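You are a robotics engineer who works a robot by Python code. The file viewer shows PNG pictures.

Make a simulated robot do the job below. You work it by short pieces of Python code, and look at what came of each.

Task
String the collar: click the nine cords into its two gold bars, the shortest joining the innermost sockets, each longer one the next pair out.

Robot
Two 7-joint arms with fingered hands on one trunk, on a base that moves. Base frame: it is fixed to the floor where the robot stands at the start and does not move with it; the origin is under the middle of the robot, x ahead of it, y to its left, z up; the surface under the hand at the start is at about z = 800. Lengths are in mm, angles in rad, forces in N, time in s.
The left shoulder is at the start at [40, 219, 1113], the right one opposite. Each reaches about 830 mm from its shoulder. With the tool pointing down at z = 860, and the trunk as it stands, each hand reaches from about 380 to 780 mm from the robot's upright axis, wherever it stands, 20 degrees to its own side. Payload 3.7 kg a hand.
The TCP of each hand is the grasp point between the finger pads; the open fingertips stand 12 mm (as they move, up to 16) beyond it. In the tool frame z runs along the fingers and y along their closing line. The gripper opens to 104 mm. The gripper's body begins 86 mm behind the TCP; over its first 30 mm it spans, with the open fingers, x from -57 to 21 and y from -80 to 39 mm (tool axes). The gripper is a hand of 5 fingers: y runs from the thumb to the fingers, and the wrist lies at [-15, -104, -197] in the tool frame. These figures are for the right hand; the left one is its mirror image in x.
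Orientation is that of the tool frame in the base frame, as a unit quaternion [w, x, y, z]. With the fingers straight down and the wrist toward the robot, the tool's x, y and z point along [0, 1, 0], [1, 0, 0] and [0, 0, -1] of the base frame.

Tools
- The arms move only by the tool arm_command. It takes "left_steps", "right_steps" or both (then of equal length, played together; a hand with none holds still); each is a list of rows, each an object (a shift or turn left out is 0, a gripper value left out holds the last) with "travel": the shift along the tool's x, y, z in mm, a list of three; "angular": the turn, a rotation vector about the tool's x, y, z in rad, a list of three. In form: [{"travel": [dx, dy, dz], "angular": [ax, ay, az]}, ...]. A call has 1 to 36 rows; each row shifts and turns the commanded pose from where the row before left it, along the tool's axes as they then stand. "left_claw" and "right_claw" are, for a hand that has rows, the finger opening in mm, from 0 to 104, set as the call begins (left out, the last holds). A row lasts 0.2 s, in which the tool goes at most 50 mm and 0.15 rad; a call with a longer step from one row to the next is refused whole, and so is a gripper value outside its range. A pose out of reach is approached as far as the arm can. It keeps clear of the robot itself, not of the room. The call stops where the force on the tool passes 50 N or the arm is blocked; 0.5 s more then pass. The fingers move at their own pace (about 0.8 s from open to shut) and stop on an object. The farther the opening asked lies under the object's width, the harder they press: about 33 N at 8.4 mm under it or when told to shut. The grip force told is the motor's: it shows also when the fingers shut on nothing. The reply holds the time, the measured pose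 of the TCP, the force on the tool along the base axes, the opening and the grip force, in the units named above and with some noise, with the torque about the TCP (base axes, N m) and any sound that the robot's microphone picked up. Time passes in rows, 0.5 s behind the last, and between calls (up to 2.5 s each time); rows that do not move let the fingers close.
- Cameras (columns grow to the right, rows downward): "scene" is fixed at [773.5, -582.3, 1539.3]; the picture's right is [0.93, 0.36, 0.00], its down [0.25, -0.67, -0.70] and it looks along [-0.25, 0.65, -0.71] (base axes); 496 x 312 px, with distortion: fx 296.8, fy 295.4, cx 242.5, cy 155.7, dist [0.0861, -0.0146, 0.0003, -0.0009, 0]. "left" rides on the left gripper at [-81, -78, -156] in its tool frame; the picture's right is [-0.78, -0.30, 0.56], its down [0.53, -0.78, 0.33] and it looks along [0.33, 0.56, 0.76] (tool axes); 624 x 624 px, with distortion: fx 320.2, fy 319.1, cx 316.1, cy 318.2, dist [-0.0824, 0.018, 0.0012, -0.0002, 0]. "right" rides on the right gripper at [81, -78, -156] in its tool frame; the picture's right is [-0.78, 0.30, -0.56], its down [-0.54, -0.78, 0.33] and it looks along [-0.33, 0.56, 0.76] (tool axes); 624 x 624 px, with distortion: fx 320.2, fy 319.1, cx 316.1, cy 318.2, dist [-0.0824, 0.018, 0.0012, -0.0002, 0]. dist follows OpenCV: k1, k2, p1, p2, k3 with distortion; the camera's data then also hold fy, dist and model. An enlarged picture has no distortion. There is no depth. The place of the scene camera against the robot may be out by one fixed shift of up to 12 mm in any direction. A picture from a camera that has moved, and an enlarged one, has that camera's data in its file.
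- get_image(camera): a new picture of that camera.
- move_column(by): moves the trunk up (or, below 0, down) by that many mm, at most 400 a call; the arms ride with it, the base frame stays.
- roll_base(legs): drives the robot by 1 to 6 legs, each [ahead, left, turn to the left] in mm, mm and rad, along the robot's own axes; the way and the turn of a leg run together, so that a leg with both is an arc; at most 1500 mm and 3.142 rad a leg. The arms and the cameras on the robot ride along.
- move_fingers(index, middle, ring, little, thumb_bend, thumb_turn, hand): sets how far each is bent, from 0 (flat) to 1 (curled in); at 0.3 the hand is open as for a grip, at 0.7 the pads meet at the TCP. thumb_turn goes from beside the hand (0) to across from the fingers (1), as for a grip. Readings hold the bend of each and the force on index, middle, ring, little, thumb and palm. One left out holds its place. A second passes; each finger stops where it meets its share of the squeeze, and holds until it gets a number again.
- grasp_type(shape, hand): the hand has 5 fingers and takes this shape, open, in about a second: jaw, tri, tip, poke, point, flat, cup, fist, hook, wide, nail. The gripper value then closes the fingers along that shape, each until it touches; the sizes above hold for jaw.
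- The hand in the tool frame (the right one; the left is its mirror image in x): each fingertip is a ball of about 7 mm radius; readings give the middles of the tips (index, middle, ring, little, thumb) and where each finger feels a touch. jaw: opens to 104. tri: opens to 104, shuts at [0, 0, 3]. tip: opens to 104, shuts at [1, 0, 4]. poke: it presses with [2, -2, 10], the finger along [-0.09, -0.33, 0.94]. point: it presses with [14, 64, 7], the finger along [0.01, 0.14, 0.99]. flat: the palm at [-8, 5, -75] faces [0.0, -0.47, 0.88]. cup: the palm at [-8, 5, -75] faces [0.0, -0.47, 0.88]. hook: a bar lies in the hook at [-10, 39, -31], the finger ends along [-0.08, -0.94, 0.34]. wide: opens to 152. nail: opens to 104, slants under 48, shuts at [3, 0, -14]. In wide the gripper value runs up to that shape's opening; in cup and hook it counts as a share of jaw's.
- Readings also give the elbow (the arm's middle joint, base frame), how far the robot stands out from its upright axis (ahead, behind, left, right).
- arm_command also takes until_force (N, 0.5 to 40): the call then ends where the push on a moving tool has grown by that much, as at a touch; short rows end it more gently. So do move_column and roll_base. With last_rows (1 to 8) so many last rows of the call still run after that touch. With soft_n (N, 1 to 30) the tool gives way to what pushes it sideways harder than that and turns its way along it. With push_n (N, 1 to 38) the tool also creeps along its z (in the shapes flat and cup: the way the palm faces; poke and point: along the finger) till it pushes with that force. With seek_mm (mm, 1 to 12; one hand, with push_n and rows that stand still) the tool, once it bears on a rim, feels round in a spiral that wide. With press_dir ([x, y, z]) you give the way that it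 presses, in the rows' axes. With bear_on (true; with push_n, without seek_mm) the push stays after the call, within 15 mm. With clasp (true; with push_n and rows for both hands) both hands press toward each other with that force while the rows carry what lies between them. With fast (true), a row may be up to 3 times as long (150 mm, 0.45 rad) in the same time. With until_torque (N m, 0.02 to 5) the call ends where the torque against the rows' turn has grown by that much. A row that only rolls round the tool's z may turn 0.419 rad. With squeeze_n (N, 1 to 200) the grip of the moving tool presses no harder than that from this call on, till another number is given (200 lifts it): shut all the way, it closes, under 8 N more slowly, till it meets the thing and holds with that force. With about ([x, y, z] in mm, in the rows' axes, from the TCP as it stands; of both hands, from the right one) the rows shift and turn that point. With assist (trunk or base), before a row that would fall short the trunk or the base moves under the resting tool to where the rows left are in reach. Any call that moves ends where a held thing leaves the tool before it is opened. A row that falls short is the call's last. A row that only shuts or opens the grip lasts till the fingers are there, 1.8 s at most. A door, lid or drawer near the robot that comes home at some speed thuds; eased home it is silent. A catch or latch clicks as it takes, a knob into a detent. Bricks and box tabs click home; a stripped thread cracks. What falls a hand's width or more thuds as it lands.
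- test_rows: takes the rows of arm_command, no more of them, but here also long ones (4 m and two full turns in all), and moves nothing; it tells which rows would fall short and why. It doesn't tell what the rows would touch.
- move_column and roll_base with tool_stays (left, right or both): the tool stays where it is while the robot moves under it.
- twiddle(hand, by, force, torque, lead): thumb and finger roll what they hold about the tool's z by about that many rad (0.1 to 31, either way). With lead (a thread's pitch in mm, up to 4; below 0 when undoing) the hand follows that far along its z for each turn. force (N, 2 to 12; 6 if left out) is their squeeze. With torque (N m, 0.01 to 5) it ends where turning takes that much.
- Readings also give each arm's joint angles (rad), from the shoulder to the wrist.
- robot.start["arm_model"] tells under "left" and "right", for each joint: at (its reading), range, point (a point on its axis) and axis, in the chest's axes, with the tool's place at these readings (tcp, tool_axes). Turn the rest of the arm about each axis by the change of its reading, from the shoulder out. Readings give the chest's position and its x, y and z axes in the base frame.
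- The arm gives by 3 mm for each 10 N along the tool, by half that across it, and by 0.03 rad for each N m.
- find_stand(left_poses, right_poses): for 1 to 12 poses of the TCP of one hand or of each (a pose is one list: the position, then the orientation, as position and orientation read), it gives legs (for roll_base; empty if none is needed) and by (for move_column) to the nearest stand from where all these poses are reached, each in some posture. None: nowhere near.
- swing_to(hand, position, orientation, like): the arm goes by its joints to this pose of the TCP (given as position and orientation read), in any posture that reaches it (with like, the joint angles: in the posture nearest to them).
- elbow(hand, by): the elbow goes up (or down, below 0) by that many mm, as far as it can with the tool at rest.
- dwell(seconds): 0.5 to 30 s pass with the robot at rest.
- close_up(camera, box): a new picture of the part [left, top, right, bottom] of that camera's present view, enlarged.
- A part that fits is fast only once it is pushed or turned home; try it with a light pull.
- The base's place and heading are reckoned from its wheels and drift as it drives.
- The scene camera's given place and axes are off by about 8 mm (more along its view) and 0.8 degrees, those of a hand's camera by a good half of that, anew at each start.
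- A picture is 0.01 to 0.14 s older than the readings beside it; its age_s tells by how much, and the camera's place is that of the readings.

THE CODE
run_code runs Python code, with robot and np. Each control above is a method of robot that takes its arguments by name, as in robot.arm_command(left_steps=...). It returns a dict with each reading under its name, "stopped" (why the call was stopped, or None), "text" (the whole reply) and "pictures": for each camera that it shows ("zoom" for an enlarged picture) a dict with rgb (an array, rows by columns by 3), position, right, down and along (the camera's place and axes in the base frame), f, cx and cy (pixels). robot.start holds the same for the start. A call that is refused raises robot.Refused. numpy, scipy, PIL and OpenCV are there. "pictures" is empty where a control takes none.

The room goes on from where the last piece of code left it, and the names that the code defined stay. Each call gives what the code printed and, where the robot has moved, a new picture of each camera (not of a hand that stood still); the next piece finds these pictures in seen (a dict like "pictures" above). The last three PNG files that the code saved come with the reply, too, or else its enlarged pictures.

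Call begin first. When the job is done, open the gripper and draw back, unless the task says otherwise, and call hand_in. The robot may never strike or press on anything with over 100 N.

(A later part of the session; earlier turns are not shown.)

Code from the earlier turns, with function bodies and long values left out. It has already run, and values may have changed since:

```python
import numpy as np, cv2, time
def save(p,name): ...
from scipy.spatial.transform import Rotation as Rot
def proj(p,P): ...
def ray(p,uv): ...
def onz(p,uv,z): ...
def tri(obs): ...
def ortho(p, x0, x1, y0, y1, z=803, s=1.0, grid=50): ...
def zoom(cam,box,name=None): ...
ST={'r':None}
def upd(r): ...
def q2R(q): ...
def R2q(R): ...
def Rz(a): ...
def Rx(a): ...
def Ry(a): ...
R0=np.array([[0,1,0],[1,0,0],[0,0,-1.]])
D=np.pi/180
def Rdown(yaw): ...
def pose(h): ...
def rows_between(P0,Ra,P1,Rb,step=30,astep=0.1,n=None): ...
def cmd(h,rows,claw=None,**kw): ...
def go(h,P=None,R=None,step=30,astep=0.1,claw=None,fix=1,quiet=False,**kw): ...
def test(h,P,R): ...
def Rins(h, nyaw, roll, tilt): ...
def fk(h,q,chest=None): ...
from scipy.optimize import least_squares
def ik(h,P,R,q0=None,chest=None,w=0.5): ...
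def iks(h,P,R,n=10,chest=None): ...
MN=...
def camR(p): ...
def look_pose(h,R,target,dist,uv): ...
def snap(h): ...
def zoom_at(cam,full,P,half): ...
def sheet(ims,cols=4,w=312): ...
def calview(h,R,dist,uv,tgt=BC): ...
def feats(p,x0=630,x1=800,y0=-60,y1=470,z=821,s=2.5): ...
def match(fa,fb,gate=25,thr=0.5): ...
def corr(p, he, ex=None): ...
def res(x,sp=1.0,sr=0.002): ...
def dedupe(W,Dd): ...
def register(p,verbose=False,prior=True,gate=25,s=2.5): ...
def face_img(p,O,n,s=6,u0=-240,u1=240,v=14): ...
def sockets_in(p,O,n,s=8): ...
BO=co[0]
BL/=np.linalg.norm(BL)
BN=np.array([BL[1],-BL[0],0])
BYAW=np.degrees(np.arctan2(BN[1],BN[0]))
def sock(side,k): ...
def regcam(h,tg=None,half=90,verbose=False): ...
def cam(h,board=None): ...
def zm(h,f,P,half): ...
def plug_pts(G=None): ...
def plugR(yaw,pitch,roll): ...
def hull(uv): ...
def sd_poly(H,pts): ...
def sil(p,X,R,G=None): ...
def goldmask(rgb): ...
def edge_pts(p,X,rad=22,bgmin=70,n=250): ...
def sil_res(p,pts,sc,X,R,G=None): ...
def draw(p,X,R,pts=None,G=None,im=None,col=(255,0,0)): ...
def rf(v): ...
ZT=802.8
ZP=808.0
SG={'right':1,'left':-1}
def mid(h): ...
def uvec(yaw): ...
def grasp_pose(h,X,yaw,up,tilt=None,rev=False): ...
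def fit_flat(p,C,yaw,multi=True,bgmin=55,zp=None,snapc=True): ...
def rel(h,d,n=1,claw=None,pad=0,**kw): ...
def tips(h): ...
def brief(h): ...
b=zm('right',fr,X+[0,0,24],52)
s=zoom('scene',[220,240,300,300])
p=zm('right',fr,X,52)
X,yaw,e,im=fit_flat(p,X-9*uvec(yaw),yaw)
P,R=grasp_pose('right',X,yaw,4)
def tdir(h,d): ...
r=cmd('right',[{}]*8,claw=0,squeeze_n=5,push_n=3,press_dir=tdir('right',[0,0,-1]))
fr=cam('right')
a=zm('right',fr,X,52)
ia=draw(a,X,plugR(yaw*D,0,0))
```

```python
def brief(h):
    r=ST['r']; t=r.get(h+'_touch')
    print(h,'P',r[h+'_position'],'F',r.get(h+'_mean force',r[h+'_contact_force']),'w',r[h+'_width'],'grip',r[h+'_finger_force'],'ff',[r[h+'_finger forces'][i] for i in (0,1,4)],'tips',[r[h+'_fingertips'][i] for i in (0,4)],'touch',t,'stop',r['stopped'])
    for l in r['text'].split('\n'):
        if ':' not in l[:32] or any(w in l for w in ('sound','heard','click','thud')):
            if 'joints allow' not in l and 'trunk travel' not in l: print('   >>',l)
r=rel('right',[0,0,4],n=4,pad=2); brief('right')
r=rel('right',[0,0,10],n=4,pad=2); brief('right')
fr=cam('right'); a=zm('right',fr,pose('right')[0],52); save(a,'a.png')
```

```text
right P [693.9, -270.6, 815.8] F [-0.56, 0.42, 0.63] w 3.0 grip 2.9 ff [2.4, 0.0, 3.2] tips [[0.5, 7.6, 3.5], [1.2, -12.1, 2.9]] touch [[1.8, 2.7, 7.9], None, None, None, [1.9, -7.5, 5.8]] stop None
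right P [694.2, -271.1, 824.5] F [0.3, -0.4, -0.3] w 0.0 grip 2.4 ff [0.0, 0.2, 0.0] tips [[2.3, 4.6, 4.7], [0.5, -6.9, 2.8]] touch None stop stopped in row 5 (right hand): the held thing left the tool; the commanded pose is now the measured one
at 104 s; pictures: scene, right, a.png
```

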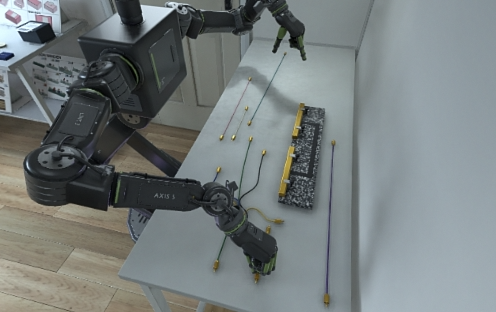

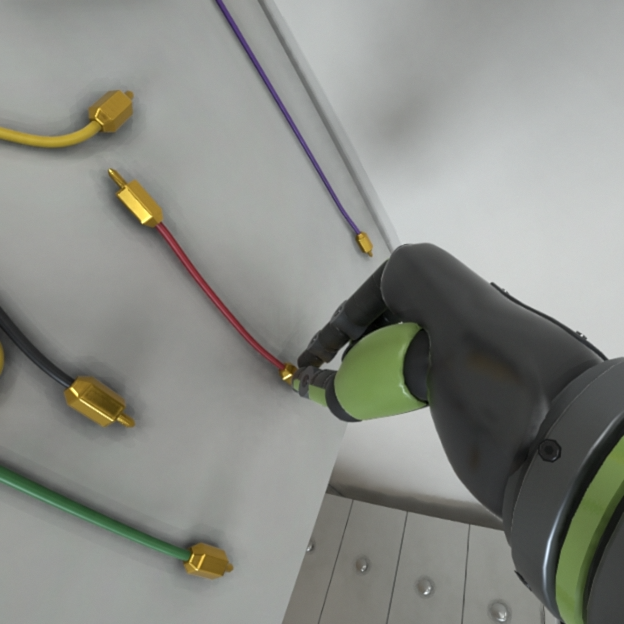

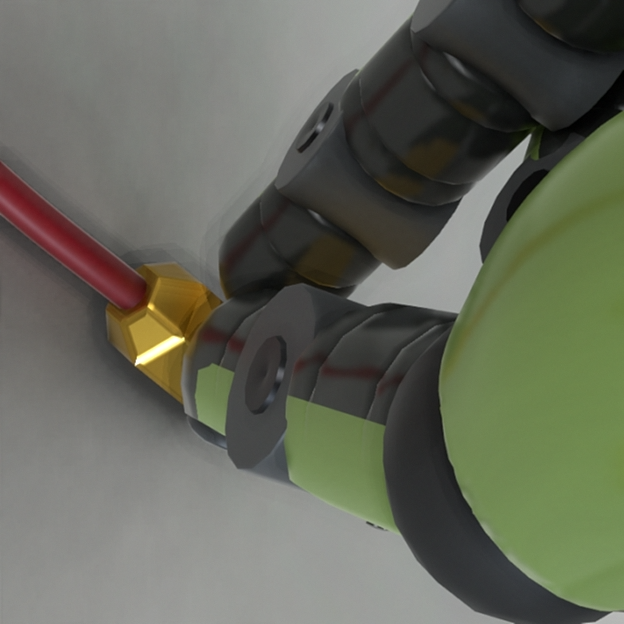

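```python
rel('right',[0,0,30],n=3)
upd(robot.grasp_type(shape='nail',hand='right')); cmd('right',[{}]*2,claw=24); brief('right')
def mid(h): return np.array([2.8*SG[h],0,-14.3])
GD=8.5
P,R=grasp_pose('right',X,yaw,35,tilt=0); go('right',P,R)
fr=cam('right'); p=zm('right',fr,X,52)
X,yaw,e,im=fit_flat(p,X-9*uvec(yaw),yaw); print(X,yaw,e)
P,R=grasp_pose('right',X,yaw,7,tilt=0); go('right',P,R,claw=22,step=15); brief('right'); print(tips('right'))
r=rel('right',[0,0,-10],n=10,until_force=2); brief('right'); print(tips('right'))
def hand_view(h,X=None,yaw=None,half=52):
    f=cam(h); T=tips(h); a=zm(h,f,T.mean(0),half)
    ia=draw(a,X,plugR(yaw*D,0,0)) if X is not None else np.ascontiguousarray(a['rgb'].copy())
    return ia
s=zoom('scene',[220,240,300,300])
save(np.hstack([im,hand_view('right',X,yaw)]),'a.png'); save(s,'b.png')
```

```text
right P [693.3, -269.4, 853.2] F [0.02, -0.02, 0.19] w 24.4 grip 0.0 ff [0.1, 0.1, 0.1] tips [[2.9, 17.9, -15.0], [2.0, -20.2, -15.0]] touch None stop None
[ 695.19 -280.    808.  ] -76.34062384809509 0.3038818944384307
right P [692.5, -272.1, 802.7] F [-0.3, -0.3, 0.4] w 22.3 grip 0.0 ff [0.0, 0.0, 0.0] tips [[3.0, 18.3, -13.4], [3.0, -19.2, -15.4]] touch None stop None
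[[ 709.63 -264.84  816.02]
 [ 673.2  -273.69  818.18]]
right P [692.8, -273.4, 793.1] F [0.1, -0.7, 1.4] w 22.3 grip 0.0 ff [0.6, 0.1, 0.3] tips [[3.3, 17.9, -14.6], [3.0, -19.2, -15.4]] touch [[5.9, 13.9, -7.1], None, None, None, None] stop None
[[ 709.47 -265.94  807.62]
 [ 673.5  -274.99  808.58]]
at 114 s; pictures: scene, right, a.png, b.png
```

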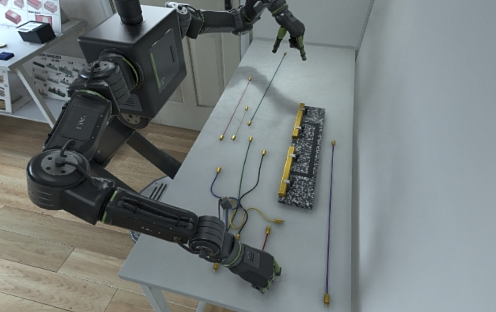

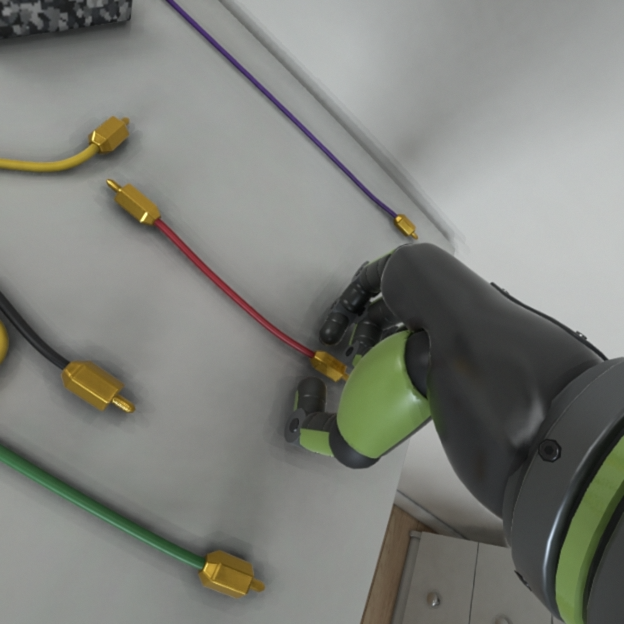

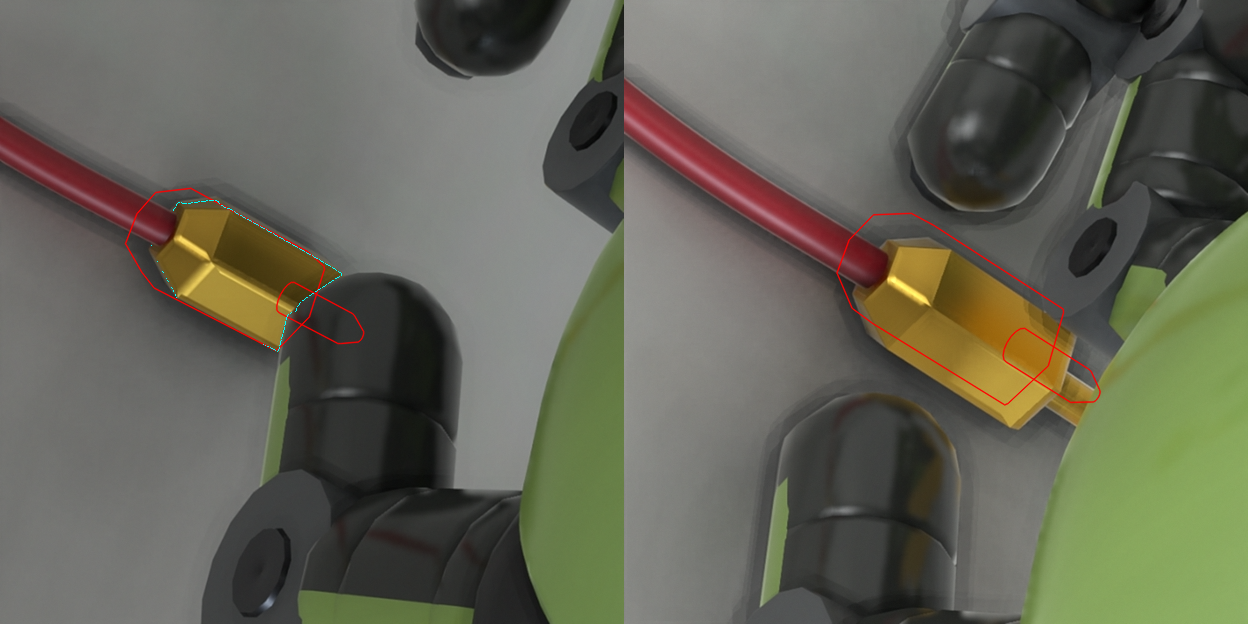

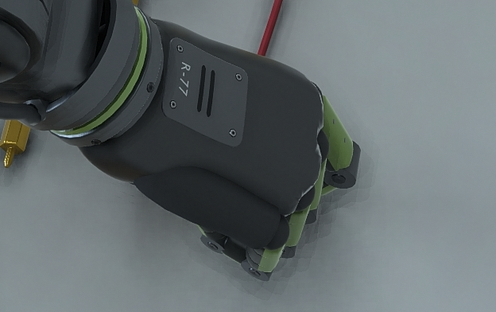

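```python
fr=cam('right'); p=zm('right',fr,X,52)
zp=pose('right')[0][2]+7.1+5.15+1.0; print('zp by touch',zp)
for z_ in (806.5,808):
    X,yaw,e,im=fit_flat(p,X-9*uvec(yaw),yaw,zp=z_,bgmin=75); print(X,yaw,e)
P,R=grasp_pose('right',X,yaw,1,tilt=0); go('right',P,R); brief('right')
r=cmd('right',[{}]*6,push_n=3); brief('right'); print(tips('right'))
r=cmd('right',[{}]*8,claw=0,squeeze_n=5,push_n=3); brief('right'); print(tips('right'))
a=hand_view('right')
r=rel('right',[0,0,16],n=2,pad=2); brief('right')
save(np.hstack([im,a,hand_view('right')]),'a.png')
```

```text
zp by touch 806.35
[ 695.29 -284.08  806.5 ] -77.77364724781647 0.06980976810413944
[ 694.3 -283.7  808. ] -77.97334410889032 0.07625847678684983
right P [692.2, -277.7, 795.4] F [-0.4, -0.4, -0.5] w 22.3 grip 0.1 ff [0.0, 0.0, 0.1] tips [[2.9, 19.3, -14.1], [2.4, -18.9, -15.9]] touch None stop None
right P [694.8, -276.7, 792.3] F [-0.14, -0.48, 1.55] w 22.4 grip 0.0 ff [2.1, 0.1, 1.0] tips [[3.7, 18.0, -14.5], [2.4, -18.9, -15.9]] touch [[5.4, 13.8, -6.7], None, None, None, [2.3, -19.1, -6.3]] stop None
[[ 711.61 -269.43  806.88]
 [ 675.74 -278.23  808.12]]
right P [694.8, -276.9, 792.4] F [0.5, 0.38, 3.13] w 7.9 grip 4.8 ff [6.9, 0.1, 4.6] tips [[3.8, 8.8, -13.9], [3.3, -13.8, -15.4]] touch [[4.4, 7.6, -11.4], None, None, None, [2.8, -7.3, -12.3]] stop None
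[[ 702.59 -271.45  806.36]
 [ 680.56 -276.56  807.75]]
right P [695.0, -278.0, 807.5] F [-0.01, -0.09, -0.09] w 5.8 grip 5.0 ff [4.2, 0.0, 4.0] tips [[3.2, 9.2, -13.7], [2.1, -12.8, -14.7]] touch [[1.4, 3.6, -9.1], None, None, None, [1.6, -7.1, -10.9]] stop None
at 121 s; pictures: scene, right, a.png
```

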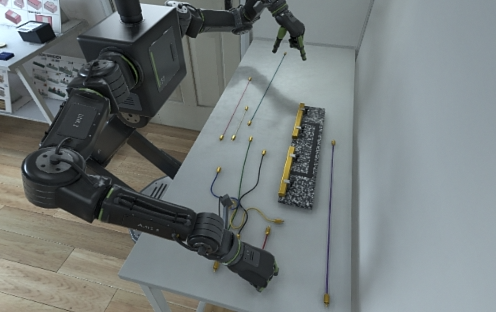

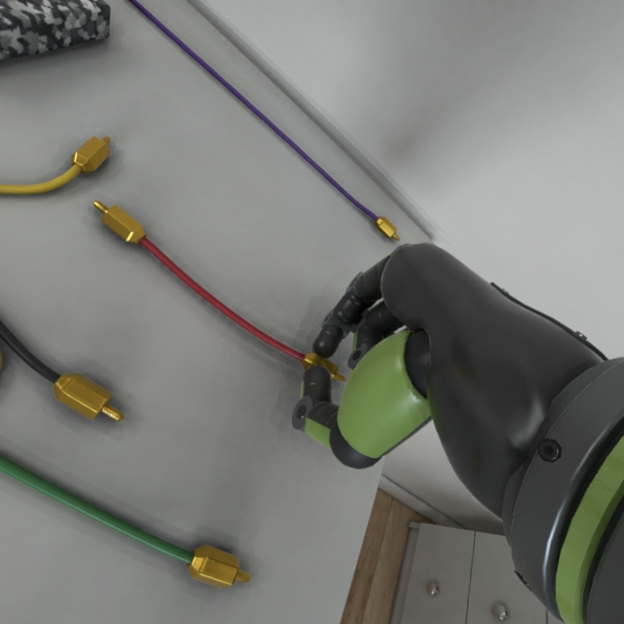

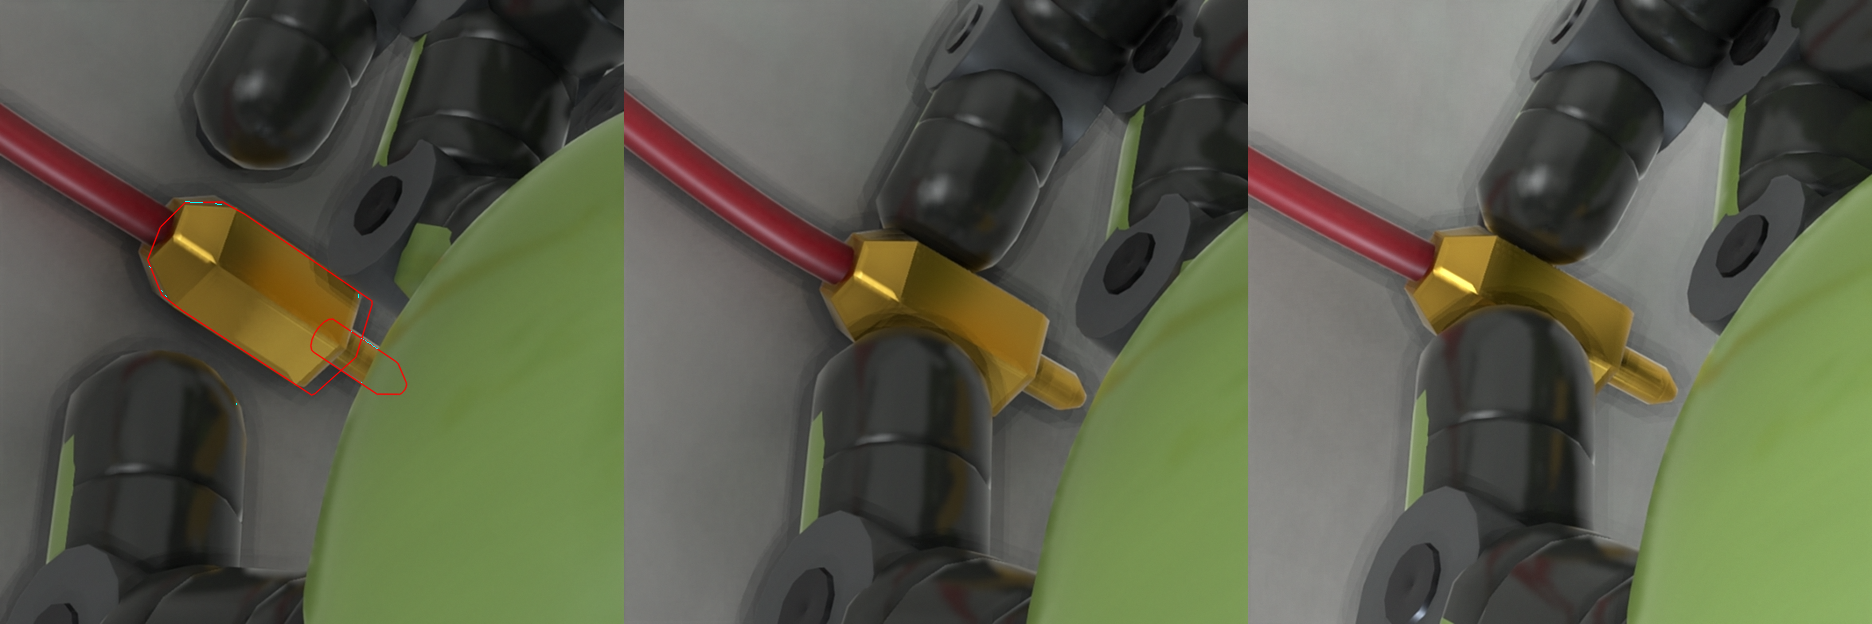

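```python
def fing(h):
    r=ST['r']; print(r[h+'_shape'],'w',r[h+'_width'],r[h+'_bend'],r[h+'_fingertips'],r[h+'_finger forces'])
upd(robot.grasp_type(shape='nail',hand='left')); cmd('left',[{}]*2,claw=8); fing('left'); ims=[hand_view('left',half=130)]
upd(robot.move_fingers(middle=0.1,ring=0.1,little=0.1,hand='left')); fing('left'); ims.append(hand_view('left',half=130))
b=ST['r']['left_bend']
upd(robot.move_fingers(index=b[0]-0.03,hand='left')); fing('left'); ims.append(hand_view('left',half=130))
upd(robot.move_fingers(thumb_bend=b[4]-0.03,hand='left')); fing('left'); ims.append(hand_view('left',half=130))
save(sheet(ims,4,400),'a.png'); brief('right')
```

```text
nail w 7.9 [0.74, 0.93, 0.95, 0.96, 0.5, 1.0] [[-3.2, 11.2, -13.0], [7.4, -3.9, -47.2], [25.5, -7.3, -54.3], [36.3, -8.2, -61.5], [-4.1, -12.5, -15.5]] [0.1, 0.1, 0.0, 0.0, 0.1, 0.0]
fingers w 8.5 [0.74, 0.72, 0.75, 0.77, 0.5, 1.0] [[-3.2, 11.2, -13.0], [10.1, 17.9, -15.5], [26.9, 11.1, -22.5], [39.0, 7.5, -34.0], [-4.1, -12.5, -15.5]] [0.0, 0.1, 0.0, 0.0, 0.1, 0.0]
fingers w 0.2 [0.76, 0.26, 0.34, 0.47, 0.5, 1.0] [[-4.1, -3.8, -4.7], [10.9, 66.9, -3.0], [28.2, 54.9, -7.9], [44.2, 42.8, -21.5], [-1.7, -13.5, -12.2]] [0.1, 0.0, 0.0, 0.0, 0.1, 0.1]
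fingers w 28.9 [0.71, 0.1, 0.13, 0.23, 0.47, 1.0] [[-5.3, 5.0, 2.3], [11.0, 92.0, -7.0], [30.6, 83.9, -10.4], [47.8, 62.9, -24.9], [9.3, -36.9, 1.4]] [0.0, 0.1, 0.1, 0.1, 0.0, 0.0]
right P [695.1, -278.1, 807.6] F [0.1, 0.0, 0.0] w 5.9 grip 5.0 ff [4.4, 0.0, 4.2] tips [[3.8, 7.8, -13.9], [3.6, -12.8, -15.0]] touch [[1.5, 2.7, -9.2], None, None, None, [2.3, -7.5, -10.5]] stop None
at 129 s; pictures: scene, left, a.png
```

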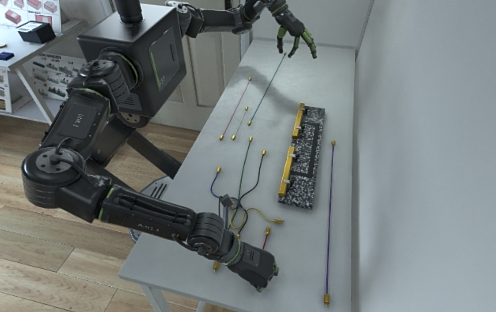

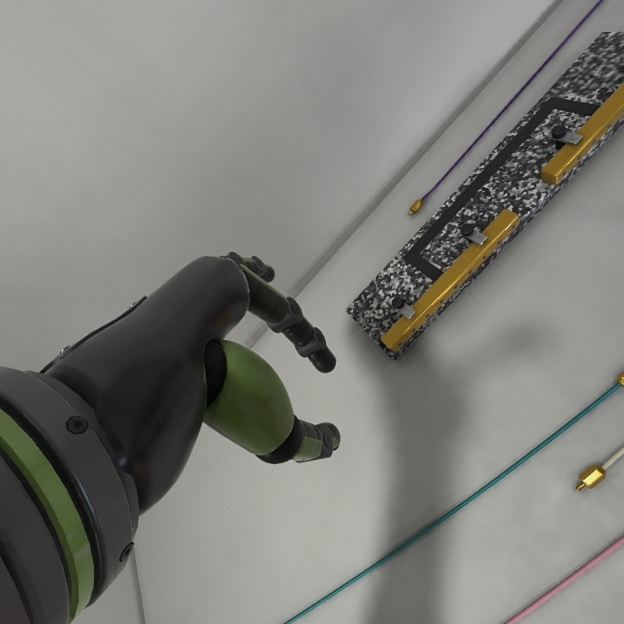

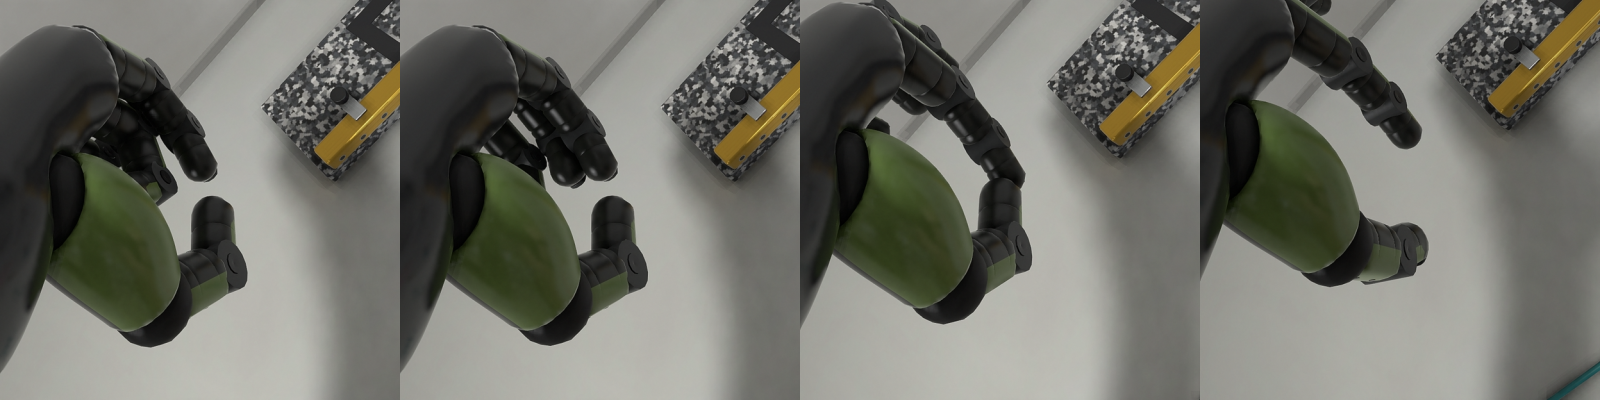

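```python
upd(robot.grasp_type(shape='nail',hand='left')); fing('left'); cmd('left',[{}]*10,claw=8); fing('left')
upd(robot.move_fingers(middle=0.0,ring=0.0,little=0.0,hand='left')); print(ST['r']['t']); fing('left')
for i in range(3):
    upd(robot.dwell(seconds=1)); print(ST['r']['t']); fing('left')
r=cmd('left',[{},{'travel':[0,0,-1]}],claw=18); print(r['t']); fing('left')
for i in range(3):
    r=cmd('left',[{'travel':[0,0,0.3]}]); print(r['t']); fing('left')
```

```text
nail w 96.1 [0.31, 0.93, 0.95, 0.96, 0.34, 0.98] [[-0.2, 56.8, 2.7], [9.1, -4.0, -47.4], [25.0, -7.2, -54.9], [35.5, -8.4, -61.7], [-0.7, -59.1, 0.7]] [0.0, 0.0, 0.0, 0.1, 0.0, 0.1]
nail w 7.5 [0.74, 0.93, 0.95, 0.96, 0.5, 1.0] [[-3.2, 11.6, -13.8], [9.2, -3.4, -47.2], [25.0, -7.2, -54.9], [36.2, -7.6, -61.8], [-1.8, -12.1, -16.3]] [0.0, 0.0, 0.1, 0.1, 0.1, 0.1]
134.8
fingers w 8.6 [0.74, 0.72, 0.75, 0.77, 0.5, 1.0] [[-3.6, 10.9, -12.7], [11.1, 16.9, -14.8], [25.8, 8.5, -23.4], [38.3, 6.7, -34.2], [-2.5, -11.6, -14.9]] [0.0, 0.0, 0.1, 0.0, 0.0, 0.0]
135.8
fingers w 8.7 [0.74, 0.26, 0.34, 0.45, 0.5, 1.0] [[-3.3, 10.6, -13.5], [9.9, 67.5, -6.7], [30.4, 56.5, -12.1], [45.2, 45.0, -26.0], [-1.9, -12.6, -15.5]] [0.0, 0.0, 0.0, 0.1, 0.1, 0.0]
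136.8
fingers w 8.5 [0.74, 0.12, 0.16, 0.23, 0.99, 1.0] [[-3.3, 10.6, -13.5], [10.1, 88.6, -9.0], [31.9, 78.6, -13.1], [49.1, 63.3, -27.9], [-1.9, -12.6, -15.5]] [0.1, 0.0, 0.1, 0.1, 0.0, 0.0]
137.8
fingers w 8.5 [0.74, 0.0, 0.0, 0.01, 0.5, 1.0] [[-3.3, 10.6, -13.5], [9.5, 106.6, -20.7], [33.2, 98.1, -23.9], [53.2, 76.3, -36.0], [-1.9, -12.6, -15.5]] [0.0, 0.1, 0.0, 0.0, 0.0, 0.0]
138.9
nail w 17.6 [0.72, 0.91, 0.95, 0.96, 0.5, 1.0] [[-4.0, 15.6, -13.6], [9.0, -3.8, -44.0], [25.0, -7.5, -55.0], [35.6, -9.3, -60.9], [-2.4, -17.0, -15.1]] [0.1, 0.1, 0.0, 0.0, 0.0, 0.0]
139.3
nail w 17.5 [0.72, 0.92, 0.95, 0.96, 0.5, 1.0] [[-4.0, 15.6, -13.6], [9.6, -4.8, -45.8], [25.0, -7.5, -55.0], [36.3, -8.6, -61.3], [-2.8, -16.4, -15.5]] [0.0, 0.1, 0.0, 0.0, 0.1, 0.1]
139.6
nail w 17.5 [0.72, 0.93, 0.95, 0.96, 0.5, 1.0] [[-4.0, 15.6, -13.6], [9.6, -4.4, -46.5], [25.0, -7.5, -55.0], [36.3, -8.6, -61.3], [-2.8, -16.4, -15.5]] [0.0, 0.0, 0.1, 0.0, 0.0, 0.0]
140.1
nail w 17.5 [0.72, 0.93, 0.95, 0.96, 0.5, 1.0] [[-4.0, 15.6, -13.6], [9.6, -4.4, -46.5], [25.0, -7.5, -55.0], [36.3, -8.6, -61.3], [-2.8, -16.4, -15.5]] [0.1, 0.0, 0.1, 0.0, 0.0, 0.1]
at 140 s; pictures: scene, left
```

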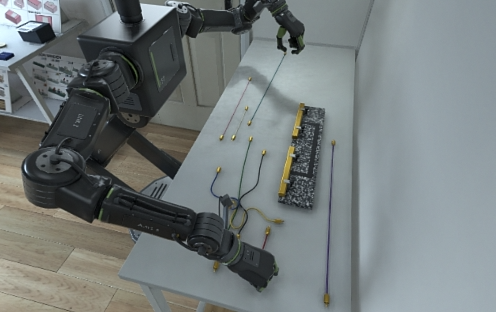

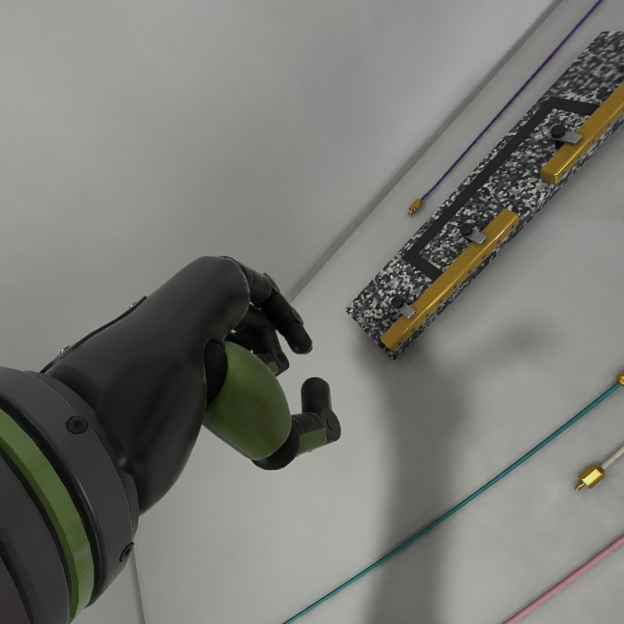

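```python
P0,R=pose('right')
go('right',P0+[0,40,60],R,step=15,fix=0); go('right',P0+[0,100,170],R,step=20,fix=0); brief('right')
Rl=Rz(-35*D)@Ry(-30*D)@R0
T=np.array([590,90,1010.])
P=look_pose('left',Rl,T,290,(430,200)); print(P)
go('left',P,Rl,fix=0); fl=cam('left'); d=T-fl['position']; d/=np.linalg.norm(d); az=np.degrees(np.arctan2(d[1],d[0])); el=np.degrees(np.arcsin(-d[2])); print(az,el)
R1=Rins('right',az,0,-el); R2=Rins('right',az+90,el,0); print(R1[:,0],R2[:,1],d)
print(test('right',T-R1@mid('right'),R1)['text'])
go('right',T-R1@mid('right'),R1,step=20,fix=0); brief('right')
a=zm('left',fl,T,85); Pa=pose('right')
go('right',T-R2@mid('right'),R2,step=20,fix=0); brief('right')
b=zm('left',fl,T,85); Pb=pose('right')
def toolview(p,PR,ax,s=6):
    P0,R=PR; u=np.arange(-70,70,1/s); v=np.arange(-70,15,1/s); U,V=np.meshgrid(u,v)
    L=np.stack([U*0+3,U,V],-1) if ax=='yz' else np.stack([U,U*0,V],-1)
    uv=proj(p,P0+L@R.T).astype(np.float32); im=cv2.remap(np.ascontiguousarray(p['rgb']),uv[...,0],uv[...,1],cv2.INTER_CUBIC)
    im=np.clip(255*(im/255.)**0.6,0,255).astype(np.uint8); ov=im.copy()
    for k in range(-70,70,10):
        c=int((k+70)*s); cv2.line(ov,(c,0),(c,999),(0,255,255),1); cv2.line(ov,(0,c),(999,c),(0,255,255),1)
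        cv2.putText(im,str(k),(c+2,12),0,0.4,(255,0,0),1); cv2.putText(im,str(k),(2,c-2),0,0.4,(255,0,0),1)
    return cv2.addWeighted(im,0.8,ov,0.2,0)
save(toolview(a,Pa,'yz'),'a.png'); save(toolview(b,Pb,'xz'),'b.png')
```

```text
right P [696.4, -177.1, 978.5] F [-0.3, 0.3, -0.4] w 5.4 grip 4.9 ff [4.1, 0.0, 4.0] tips [[3.8, 7.8, -13.9], [3.4, -13.1, -14.8]] touch [[1.4, 2.9, -8.6], None, None, None, [2.7, -8.0, -10.9]] stop None
[ 552.74  260.12 1005.56]
-41.935464547224164 18.516022407696113
[-0.71  0.63  0.32] [-0.71  0.63  0.32] [ 0.71 -0.63 -0.32]
every row is in reach
right fingertips at the last pose, as now bent (base frame): [[593.0, 97.0, 1010.0], [604.0, 72.0, 1047.0], [617.0, 58.0, 1048.0], [626.0, 49.0, 1049.0], [580.0, 80.0, 1011.0]]
go right err 3.1 mm 0.005 rad t: 149.2
right P [588.7, 94.3, 995.9] F [-0.6, 0.1, -0.3] w 5.4 grip 4.6 ff [4.5, 0.0, 4.4] tips [[3.8, 7.8, -13.9], [1.4, -12.8, -15.3]] touch [[0.7, 3.5, -8.9], None, None, None, [4.2, -8.0, -10.7]] stop None
go right err 3.4 mm 0.011 rad t: 153.5
right P [585.7, 93.4, 995.7] F [-0.2, -0.4, -0.2] w 5.1 grip 4.9 ff [4.1, 0.0, 4.1] tips [[3.8, 7.8, -13.9], [3.0, -13.0, -14.9]] touch [[1.4, 3.3, -9.2], None, None, None, [3.0, -7.8, -11.2]] stop None
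at 154 s; pictures: scene, right, left, a.png, b.png
```

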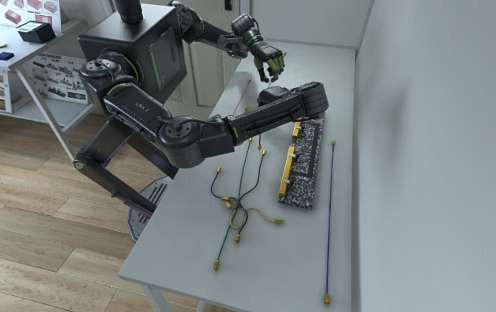

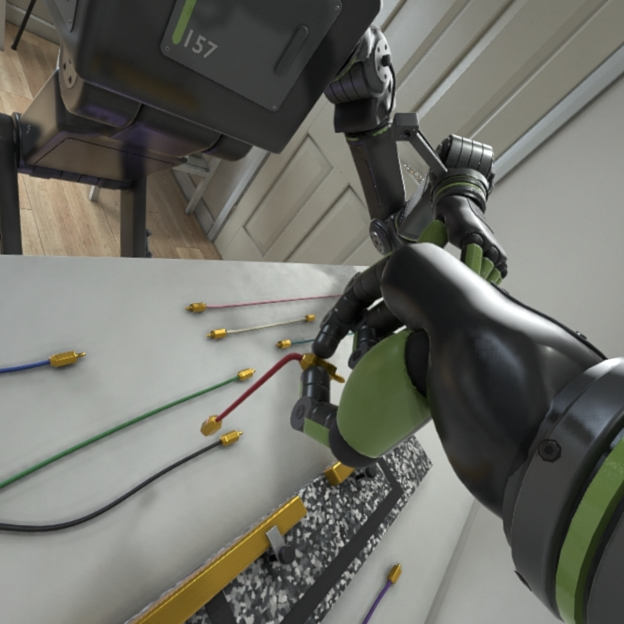

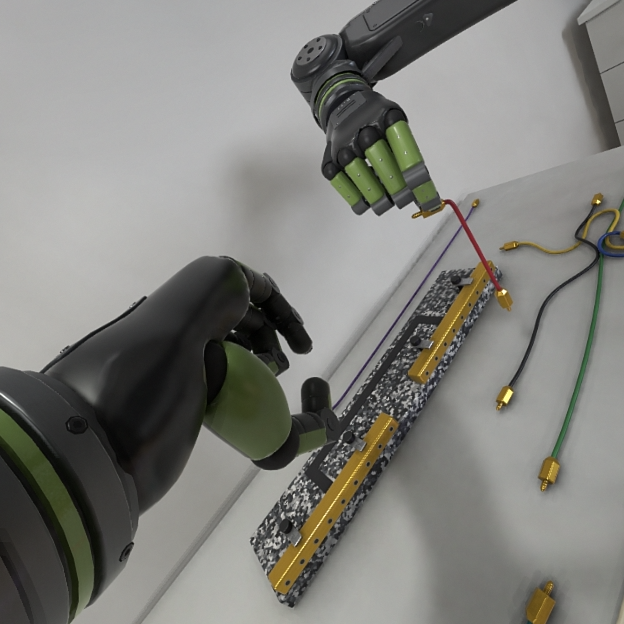

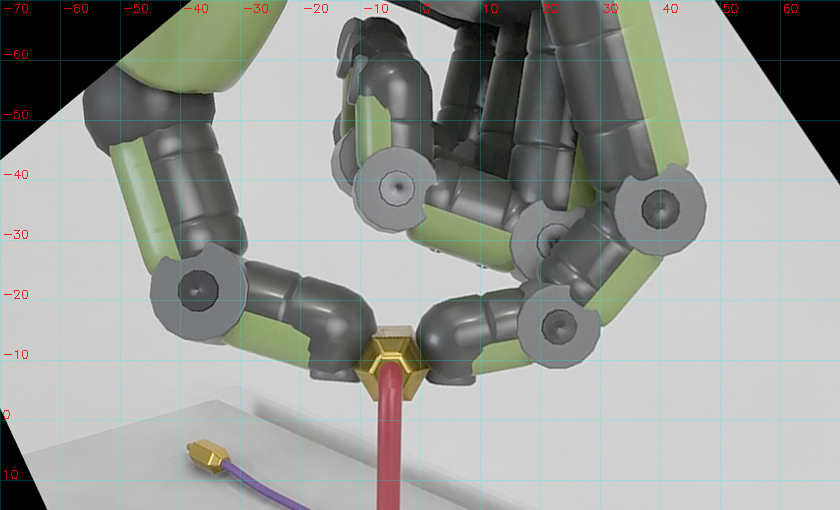

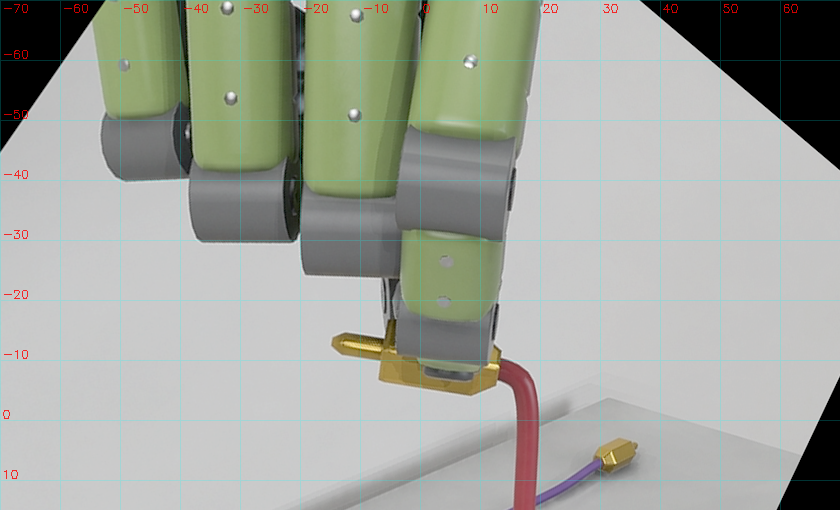

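```python
UP=np.array([0,0,1.])
def W(n,l,h): 
    p=BO+n*BN+l*BL; return np.array([p[0],p[1],ZT+h])
def B(P): d=np.asarray(P)-BO; return np.stack([d@BN,d@BL,np.asarray(P)[...,2]-ZT],-1)
HS=BO[2]-ZT
def obs_pose(h,T,dist=290,el=45,az=8,yaw=20,pitch=18):
    s=-SG[h]  # +1 for left: stands on +l side
    dv=np.cos(el*D)*(s*np.cos(az*D)*BL-np.sin(az*D)*BN)+np.sin(el*D)*UP
    R=Rz((BYAW-s*yaw)*D)@Ry(-pitch*D)@R0; t,M=MN[h]; C=T+dist*dv; v=(R@M).T@(-dv)
    return C-R@t,R,(316+320*v[0]/v[2],318+320*v[1]/v[2])
PLUG0=lambda h: np.array([3.2*SG[h],-3.0,-10.0])   # grip point on the plug axis, tool frame
def put(h,G,R,**kw): return go(h,np.asarray(G)-R@PLUG0(h),R,**kw)
Po,Ro,uv=obs_pose('left',W(-25,-39,HS)); print(B(Po),uv)
put('right',W(-85,30,175),Rins('right',BYAW-40,0,0),step=20,fix=0); brief('right')
put('right',W(-85,30,128),Rins('right',BYAW-40,0,0),step=12,fix=0)
put('right',W(-72,0,95),Rins('right',BYAW-25,10,0),step=10,fix=0)
put('right',W(-55,-28,58),Rins('right',BYAW-10,22,0),step=10,fix=0)
put('right',W(-42,-39.4,HS),Rins('right',BYAW,32,0),step=10); brief('right'); print(ST['r']['right_joint angles'],ST['r']['right_elbow'])
print(test('left',Po,Ro)['text'][:200]); go('left',Po,Ro,fix=0)
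```

```text
[ 89.17 198.32 111.35] (np.float64(968.3832517056579), np.float64(207.5853069086904))
go right err 5.5 mm 0.024 rad t: 157.4
right P [573.1, 214.8, 969.2] F [0.2, -11.5, -0.1] w 5.1 grip 5.4 ff [4.0, 0.0, 4.1] tips [[3.8, 7.8, -13.9], [3.0, -13.0, -14.9]] touch [[0.5, 2.5, -9.3], None, None, None, [3.0, -8.0, -11.3]] stop None
go right err 3.8 mm 0.020 rad t: 159.0
right P [617.5, 160.9, 825.5] F [1.0, 0.1, -0.7] w 4.9 grip 4.6 ff [4.1, 0.1, 4.0] tips [[3.8, 7.8, -13.9], [3.0, -13.0, -14.9]] touch [[1.2, 2.6, -8.8], None, None, None, [3.0, -7.8, -10.5]] stop None
[1.051, 0.684, -1.335, 1.421, 2.412, -0.841, -1.459] [440.9, -228.9, 994.4]
every row is in reach
left fingertips at the last pose, as now bent (base frame): [[732.0, 396.0, 934.0], [705.0, 415.0, 959.0], [704.0, 432.0, 965.0], [704.0, 444.0, 972.0], [700.0, 404.0, 924.0]]
at 166 s; pictures: scene, right, left
```

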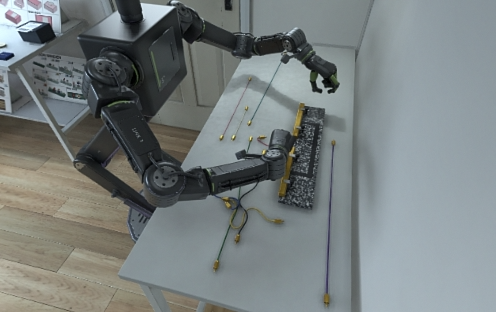

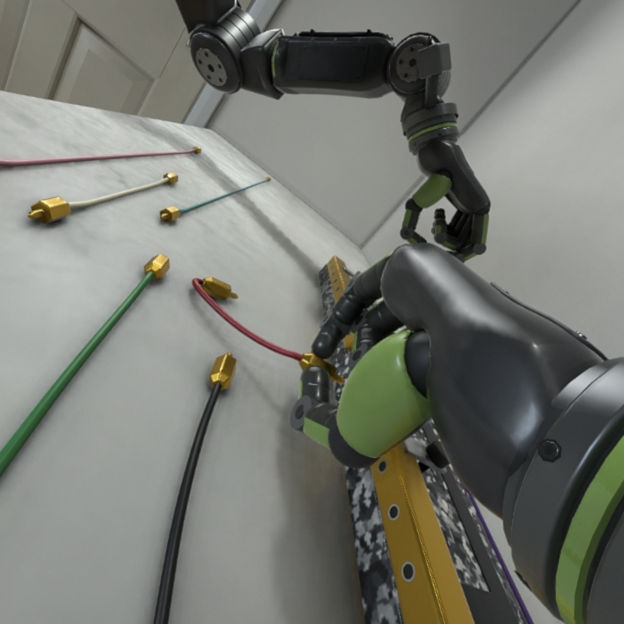

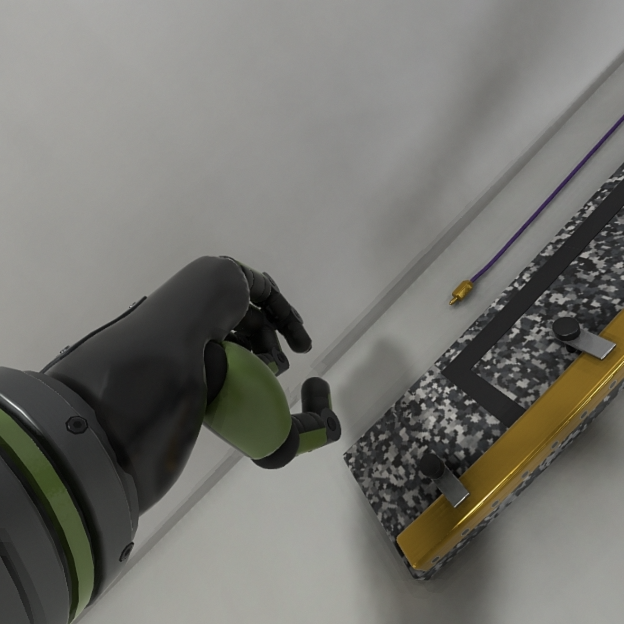

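```python
def hand_spheres(h,P,R):
    s=SG[h]
    L=np.array([[0,0,-12,22],[0,30,-35,25],[0,-38,-35,25],[-30*s,15,-45,30],[-15*s,15,-85,42],[-10*s,-35,-90,42],[-15*s,-30,-125,45],[-15*s,-65,-160,45],[-15*s,-104,-197,55],[81*s,-78,-156,38],[40*s,-90,-175,30]],float)
    return P+L[:,:3]@R.T,L[:,3]
OTH={'left':'right','right':'left'}
def clearance(h,P,R):
    o=OTH[h]; a,ra=hand_spheres(h,P,R); b,rb=hand_spheres(o,*pose(o))
    el=np.array(ST['r'][o+'_elbow']); w=b[8]; b=np.vstack([b]+[w+(el-w)*t for t in (0.25,0.5,0.75,1)]); rb=np.r_[rb,[55]*4]
    hh=(np.linalg.norm(a[:,None]-b[None],axis=-1)-ra[:,None]-rb[None]).min()
    wall=(NWALL-(B(a)[:,0]+ra)).min()
    return hh,wall
NWALL=212
_go=go
def go(h,P=None,R=None,minclear=15,**kw):
    P0,Ra=pose(h); P=P0 if P is None else np.asarray(P,float); R=Ra if R is None else R
    rv=Rot.from_matrix(Ra.T@R).as_rotvec()
    c=np.array([clearance(h,P0+(P-P0)*t,Ra@Rot.from_rotvec(rv*t).as_matrix()) for t in np.linspace(0,1,15)])
    if c[1:,0].min()<min(minclear,c[0,0]-1) or c[1:,1].min()<min(8,c[0,1]-1): raise RuntimeError('clearance %s'%c.min(0))
    return _go(h,P,R,**kw)
def obs_pose(h,T,dist=290,el=45,az=8,uv=(450,230),hmin=85):
    s=-SG[h]; t,M=MN[h]
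    dv=np.cos(el*D)*(s*np.cos(az*D)*BL-np.sin(az*D)*BN)+np.sin(el*D)*UP; C=T+dist*dv
    u=uv[0] if h=='left' else 632-uv[0]
    best=None
    for yaw in range(-10,111,4):
        for pitch in range(-10,51,4):
            for side in range(-20,21,10):
                R=Rz((BYAW-s*yaw)*D)@Ry(-pitch*D)@Rx(s*side*D)@R0; v=(R@M).T@(-dv)
                if v[2]<0.5: continue
                q=np.array([316+320*v[0]/v[2],318+320*v[1]/v[2]]); P=C-R@t
                hh=B(P)[2]
                c=np.linalg.norm(q-[u,uv[1]])+0.8*abs(side)+0.3*abs(pitch-15)+5*max(0,hmin-hh)
                if best is None or c<best[0]: best=(c,P,R,q,yaw,pitch,side)
    return best[1],best[2],best[3:]
for uv in ((450,230),(480,300),(500,420)):
    Po,Ro,info=obs_pose('left',W(-25,-39,HS),uv=uv); print(B(Po),info,clearance('left',Po,Ro),test('left',Po,Ro)['text'][:60])
```

```text
[52.96 86.51 95.52] (array([444.76, 238.82]), 74, 10, 0) (np.float64(88.09059325887449), np.float64(98.28119485968371)) every row is in reach
left fingertips at the last pose, as n
[ 60.37  60.7  120.19] (array([488.83, 300.18]), 74, 22, 0) (np.float64(87.09870448885715), np.float64(93.60986892219378)) every row is in reach
left fingertips at the last pose, as n
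[ 38.25  12.59 160.7 ] (array([499.68, 417.11]), 86, 38, 0) (np.float64(60.01160657511471), np.float64(114.93021037386328)) every row is in reach
left fingertips at the last pose, as n
at 166 s; pictures: scene
```

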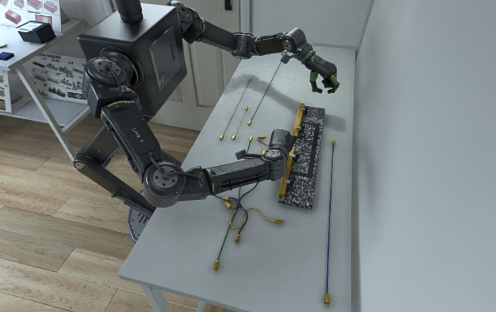

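```python
Po,Ro,info=obs_pose('left',W(-25,-39,HS),uv=(480,300))
go('left',Po,Ro,fix=0); cmd('left',[{}]*2)
def grip_pt(h): P0,R=pose(h); return P0+R@PLUG0(h)
G=grip_pt('right')
fl=cam('left',W(40,0,21)); a=zm('left',fl,G+10*BN,52)
fr=cam('right',W(30,-110,21)); b=zm('right',fr,G+5*BN,52)
Xg=G+10*BN
save(np.hstack([draw(p,Xg,plugR(BYAW*D,0,32*D)) for p in (a,b)]),'a.png')
```

```text
reg n 1314 rms 0.07 [2.88 0.23 1.25] [0.19 1.74 0.46]
reg n 165 rms 0.07 [ 0.19 -0.47  1.59] [ 1.8  -0.34  0.83]
at 170 s; pictures: scene, left, a.png
```

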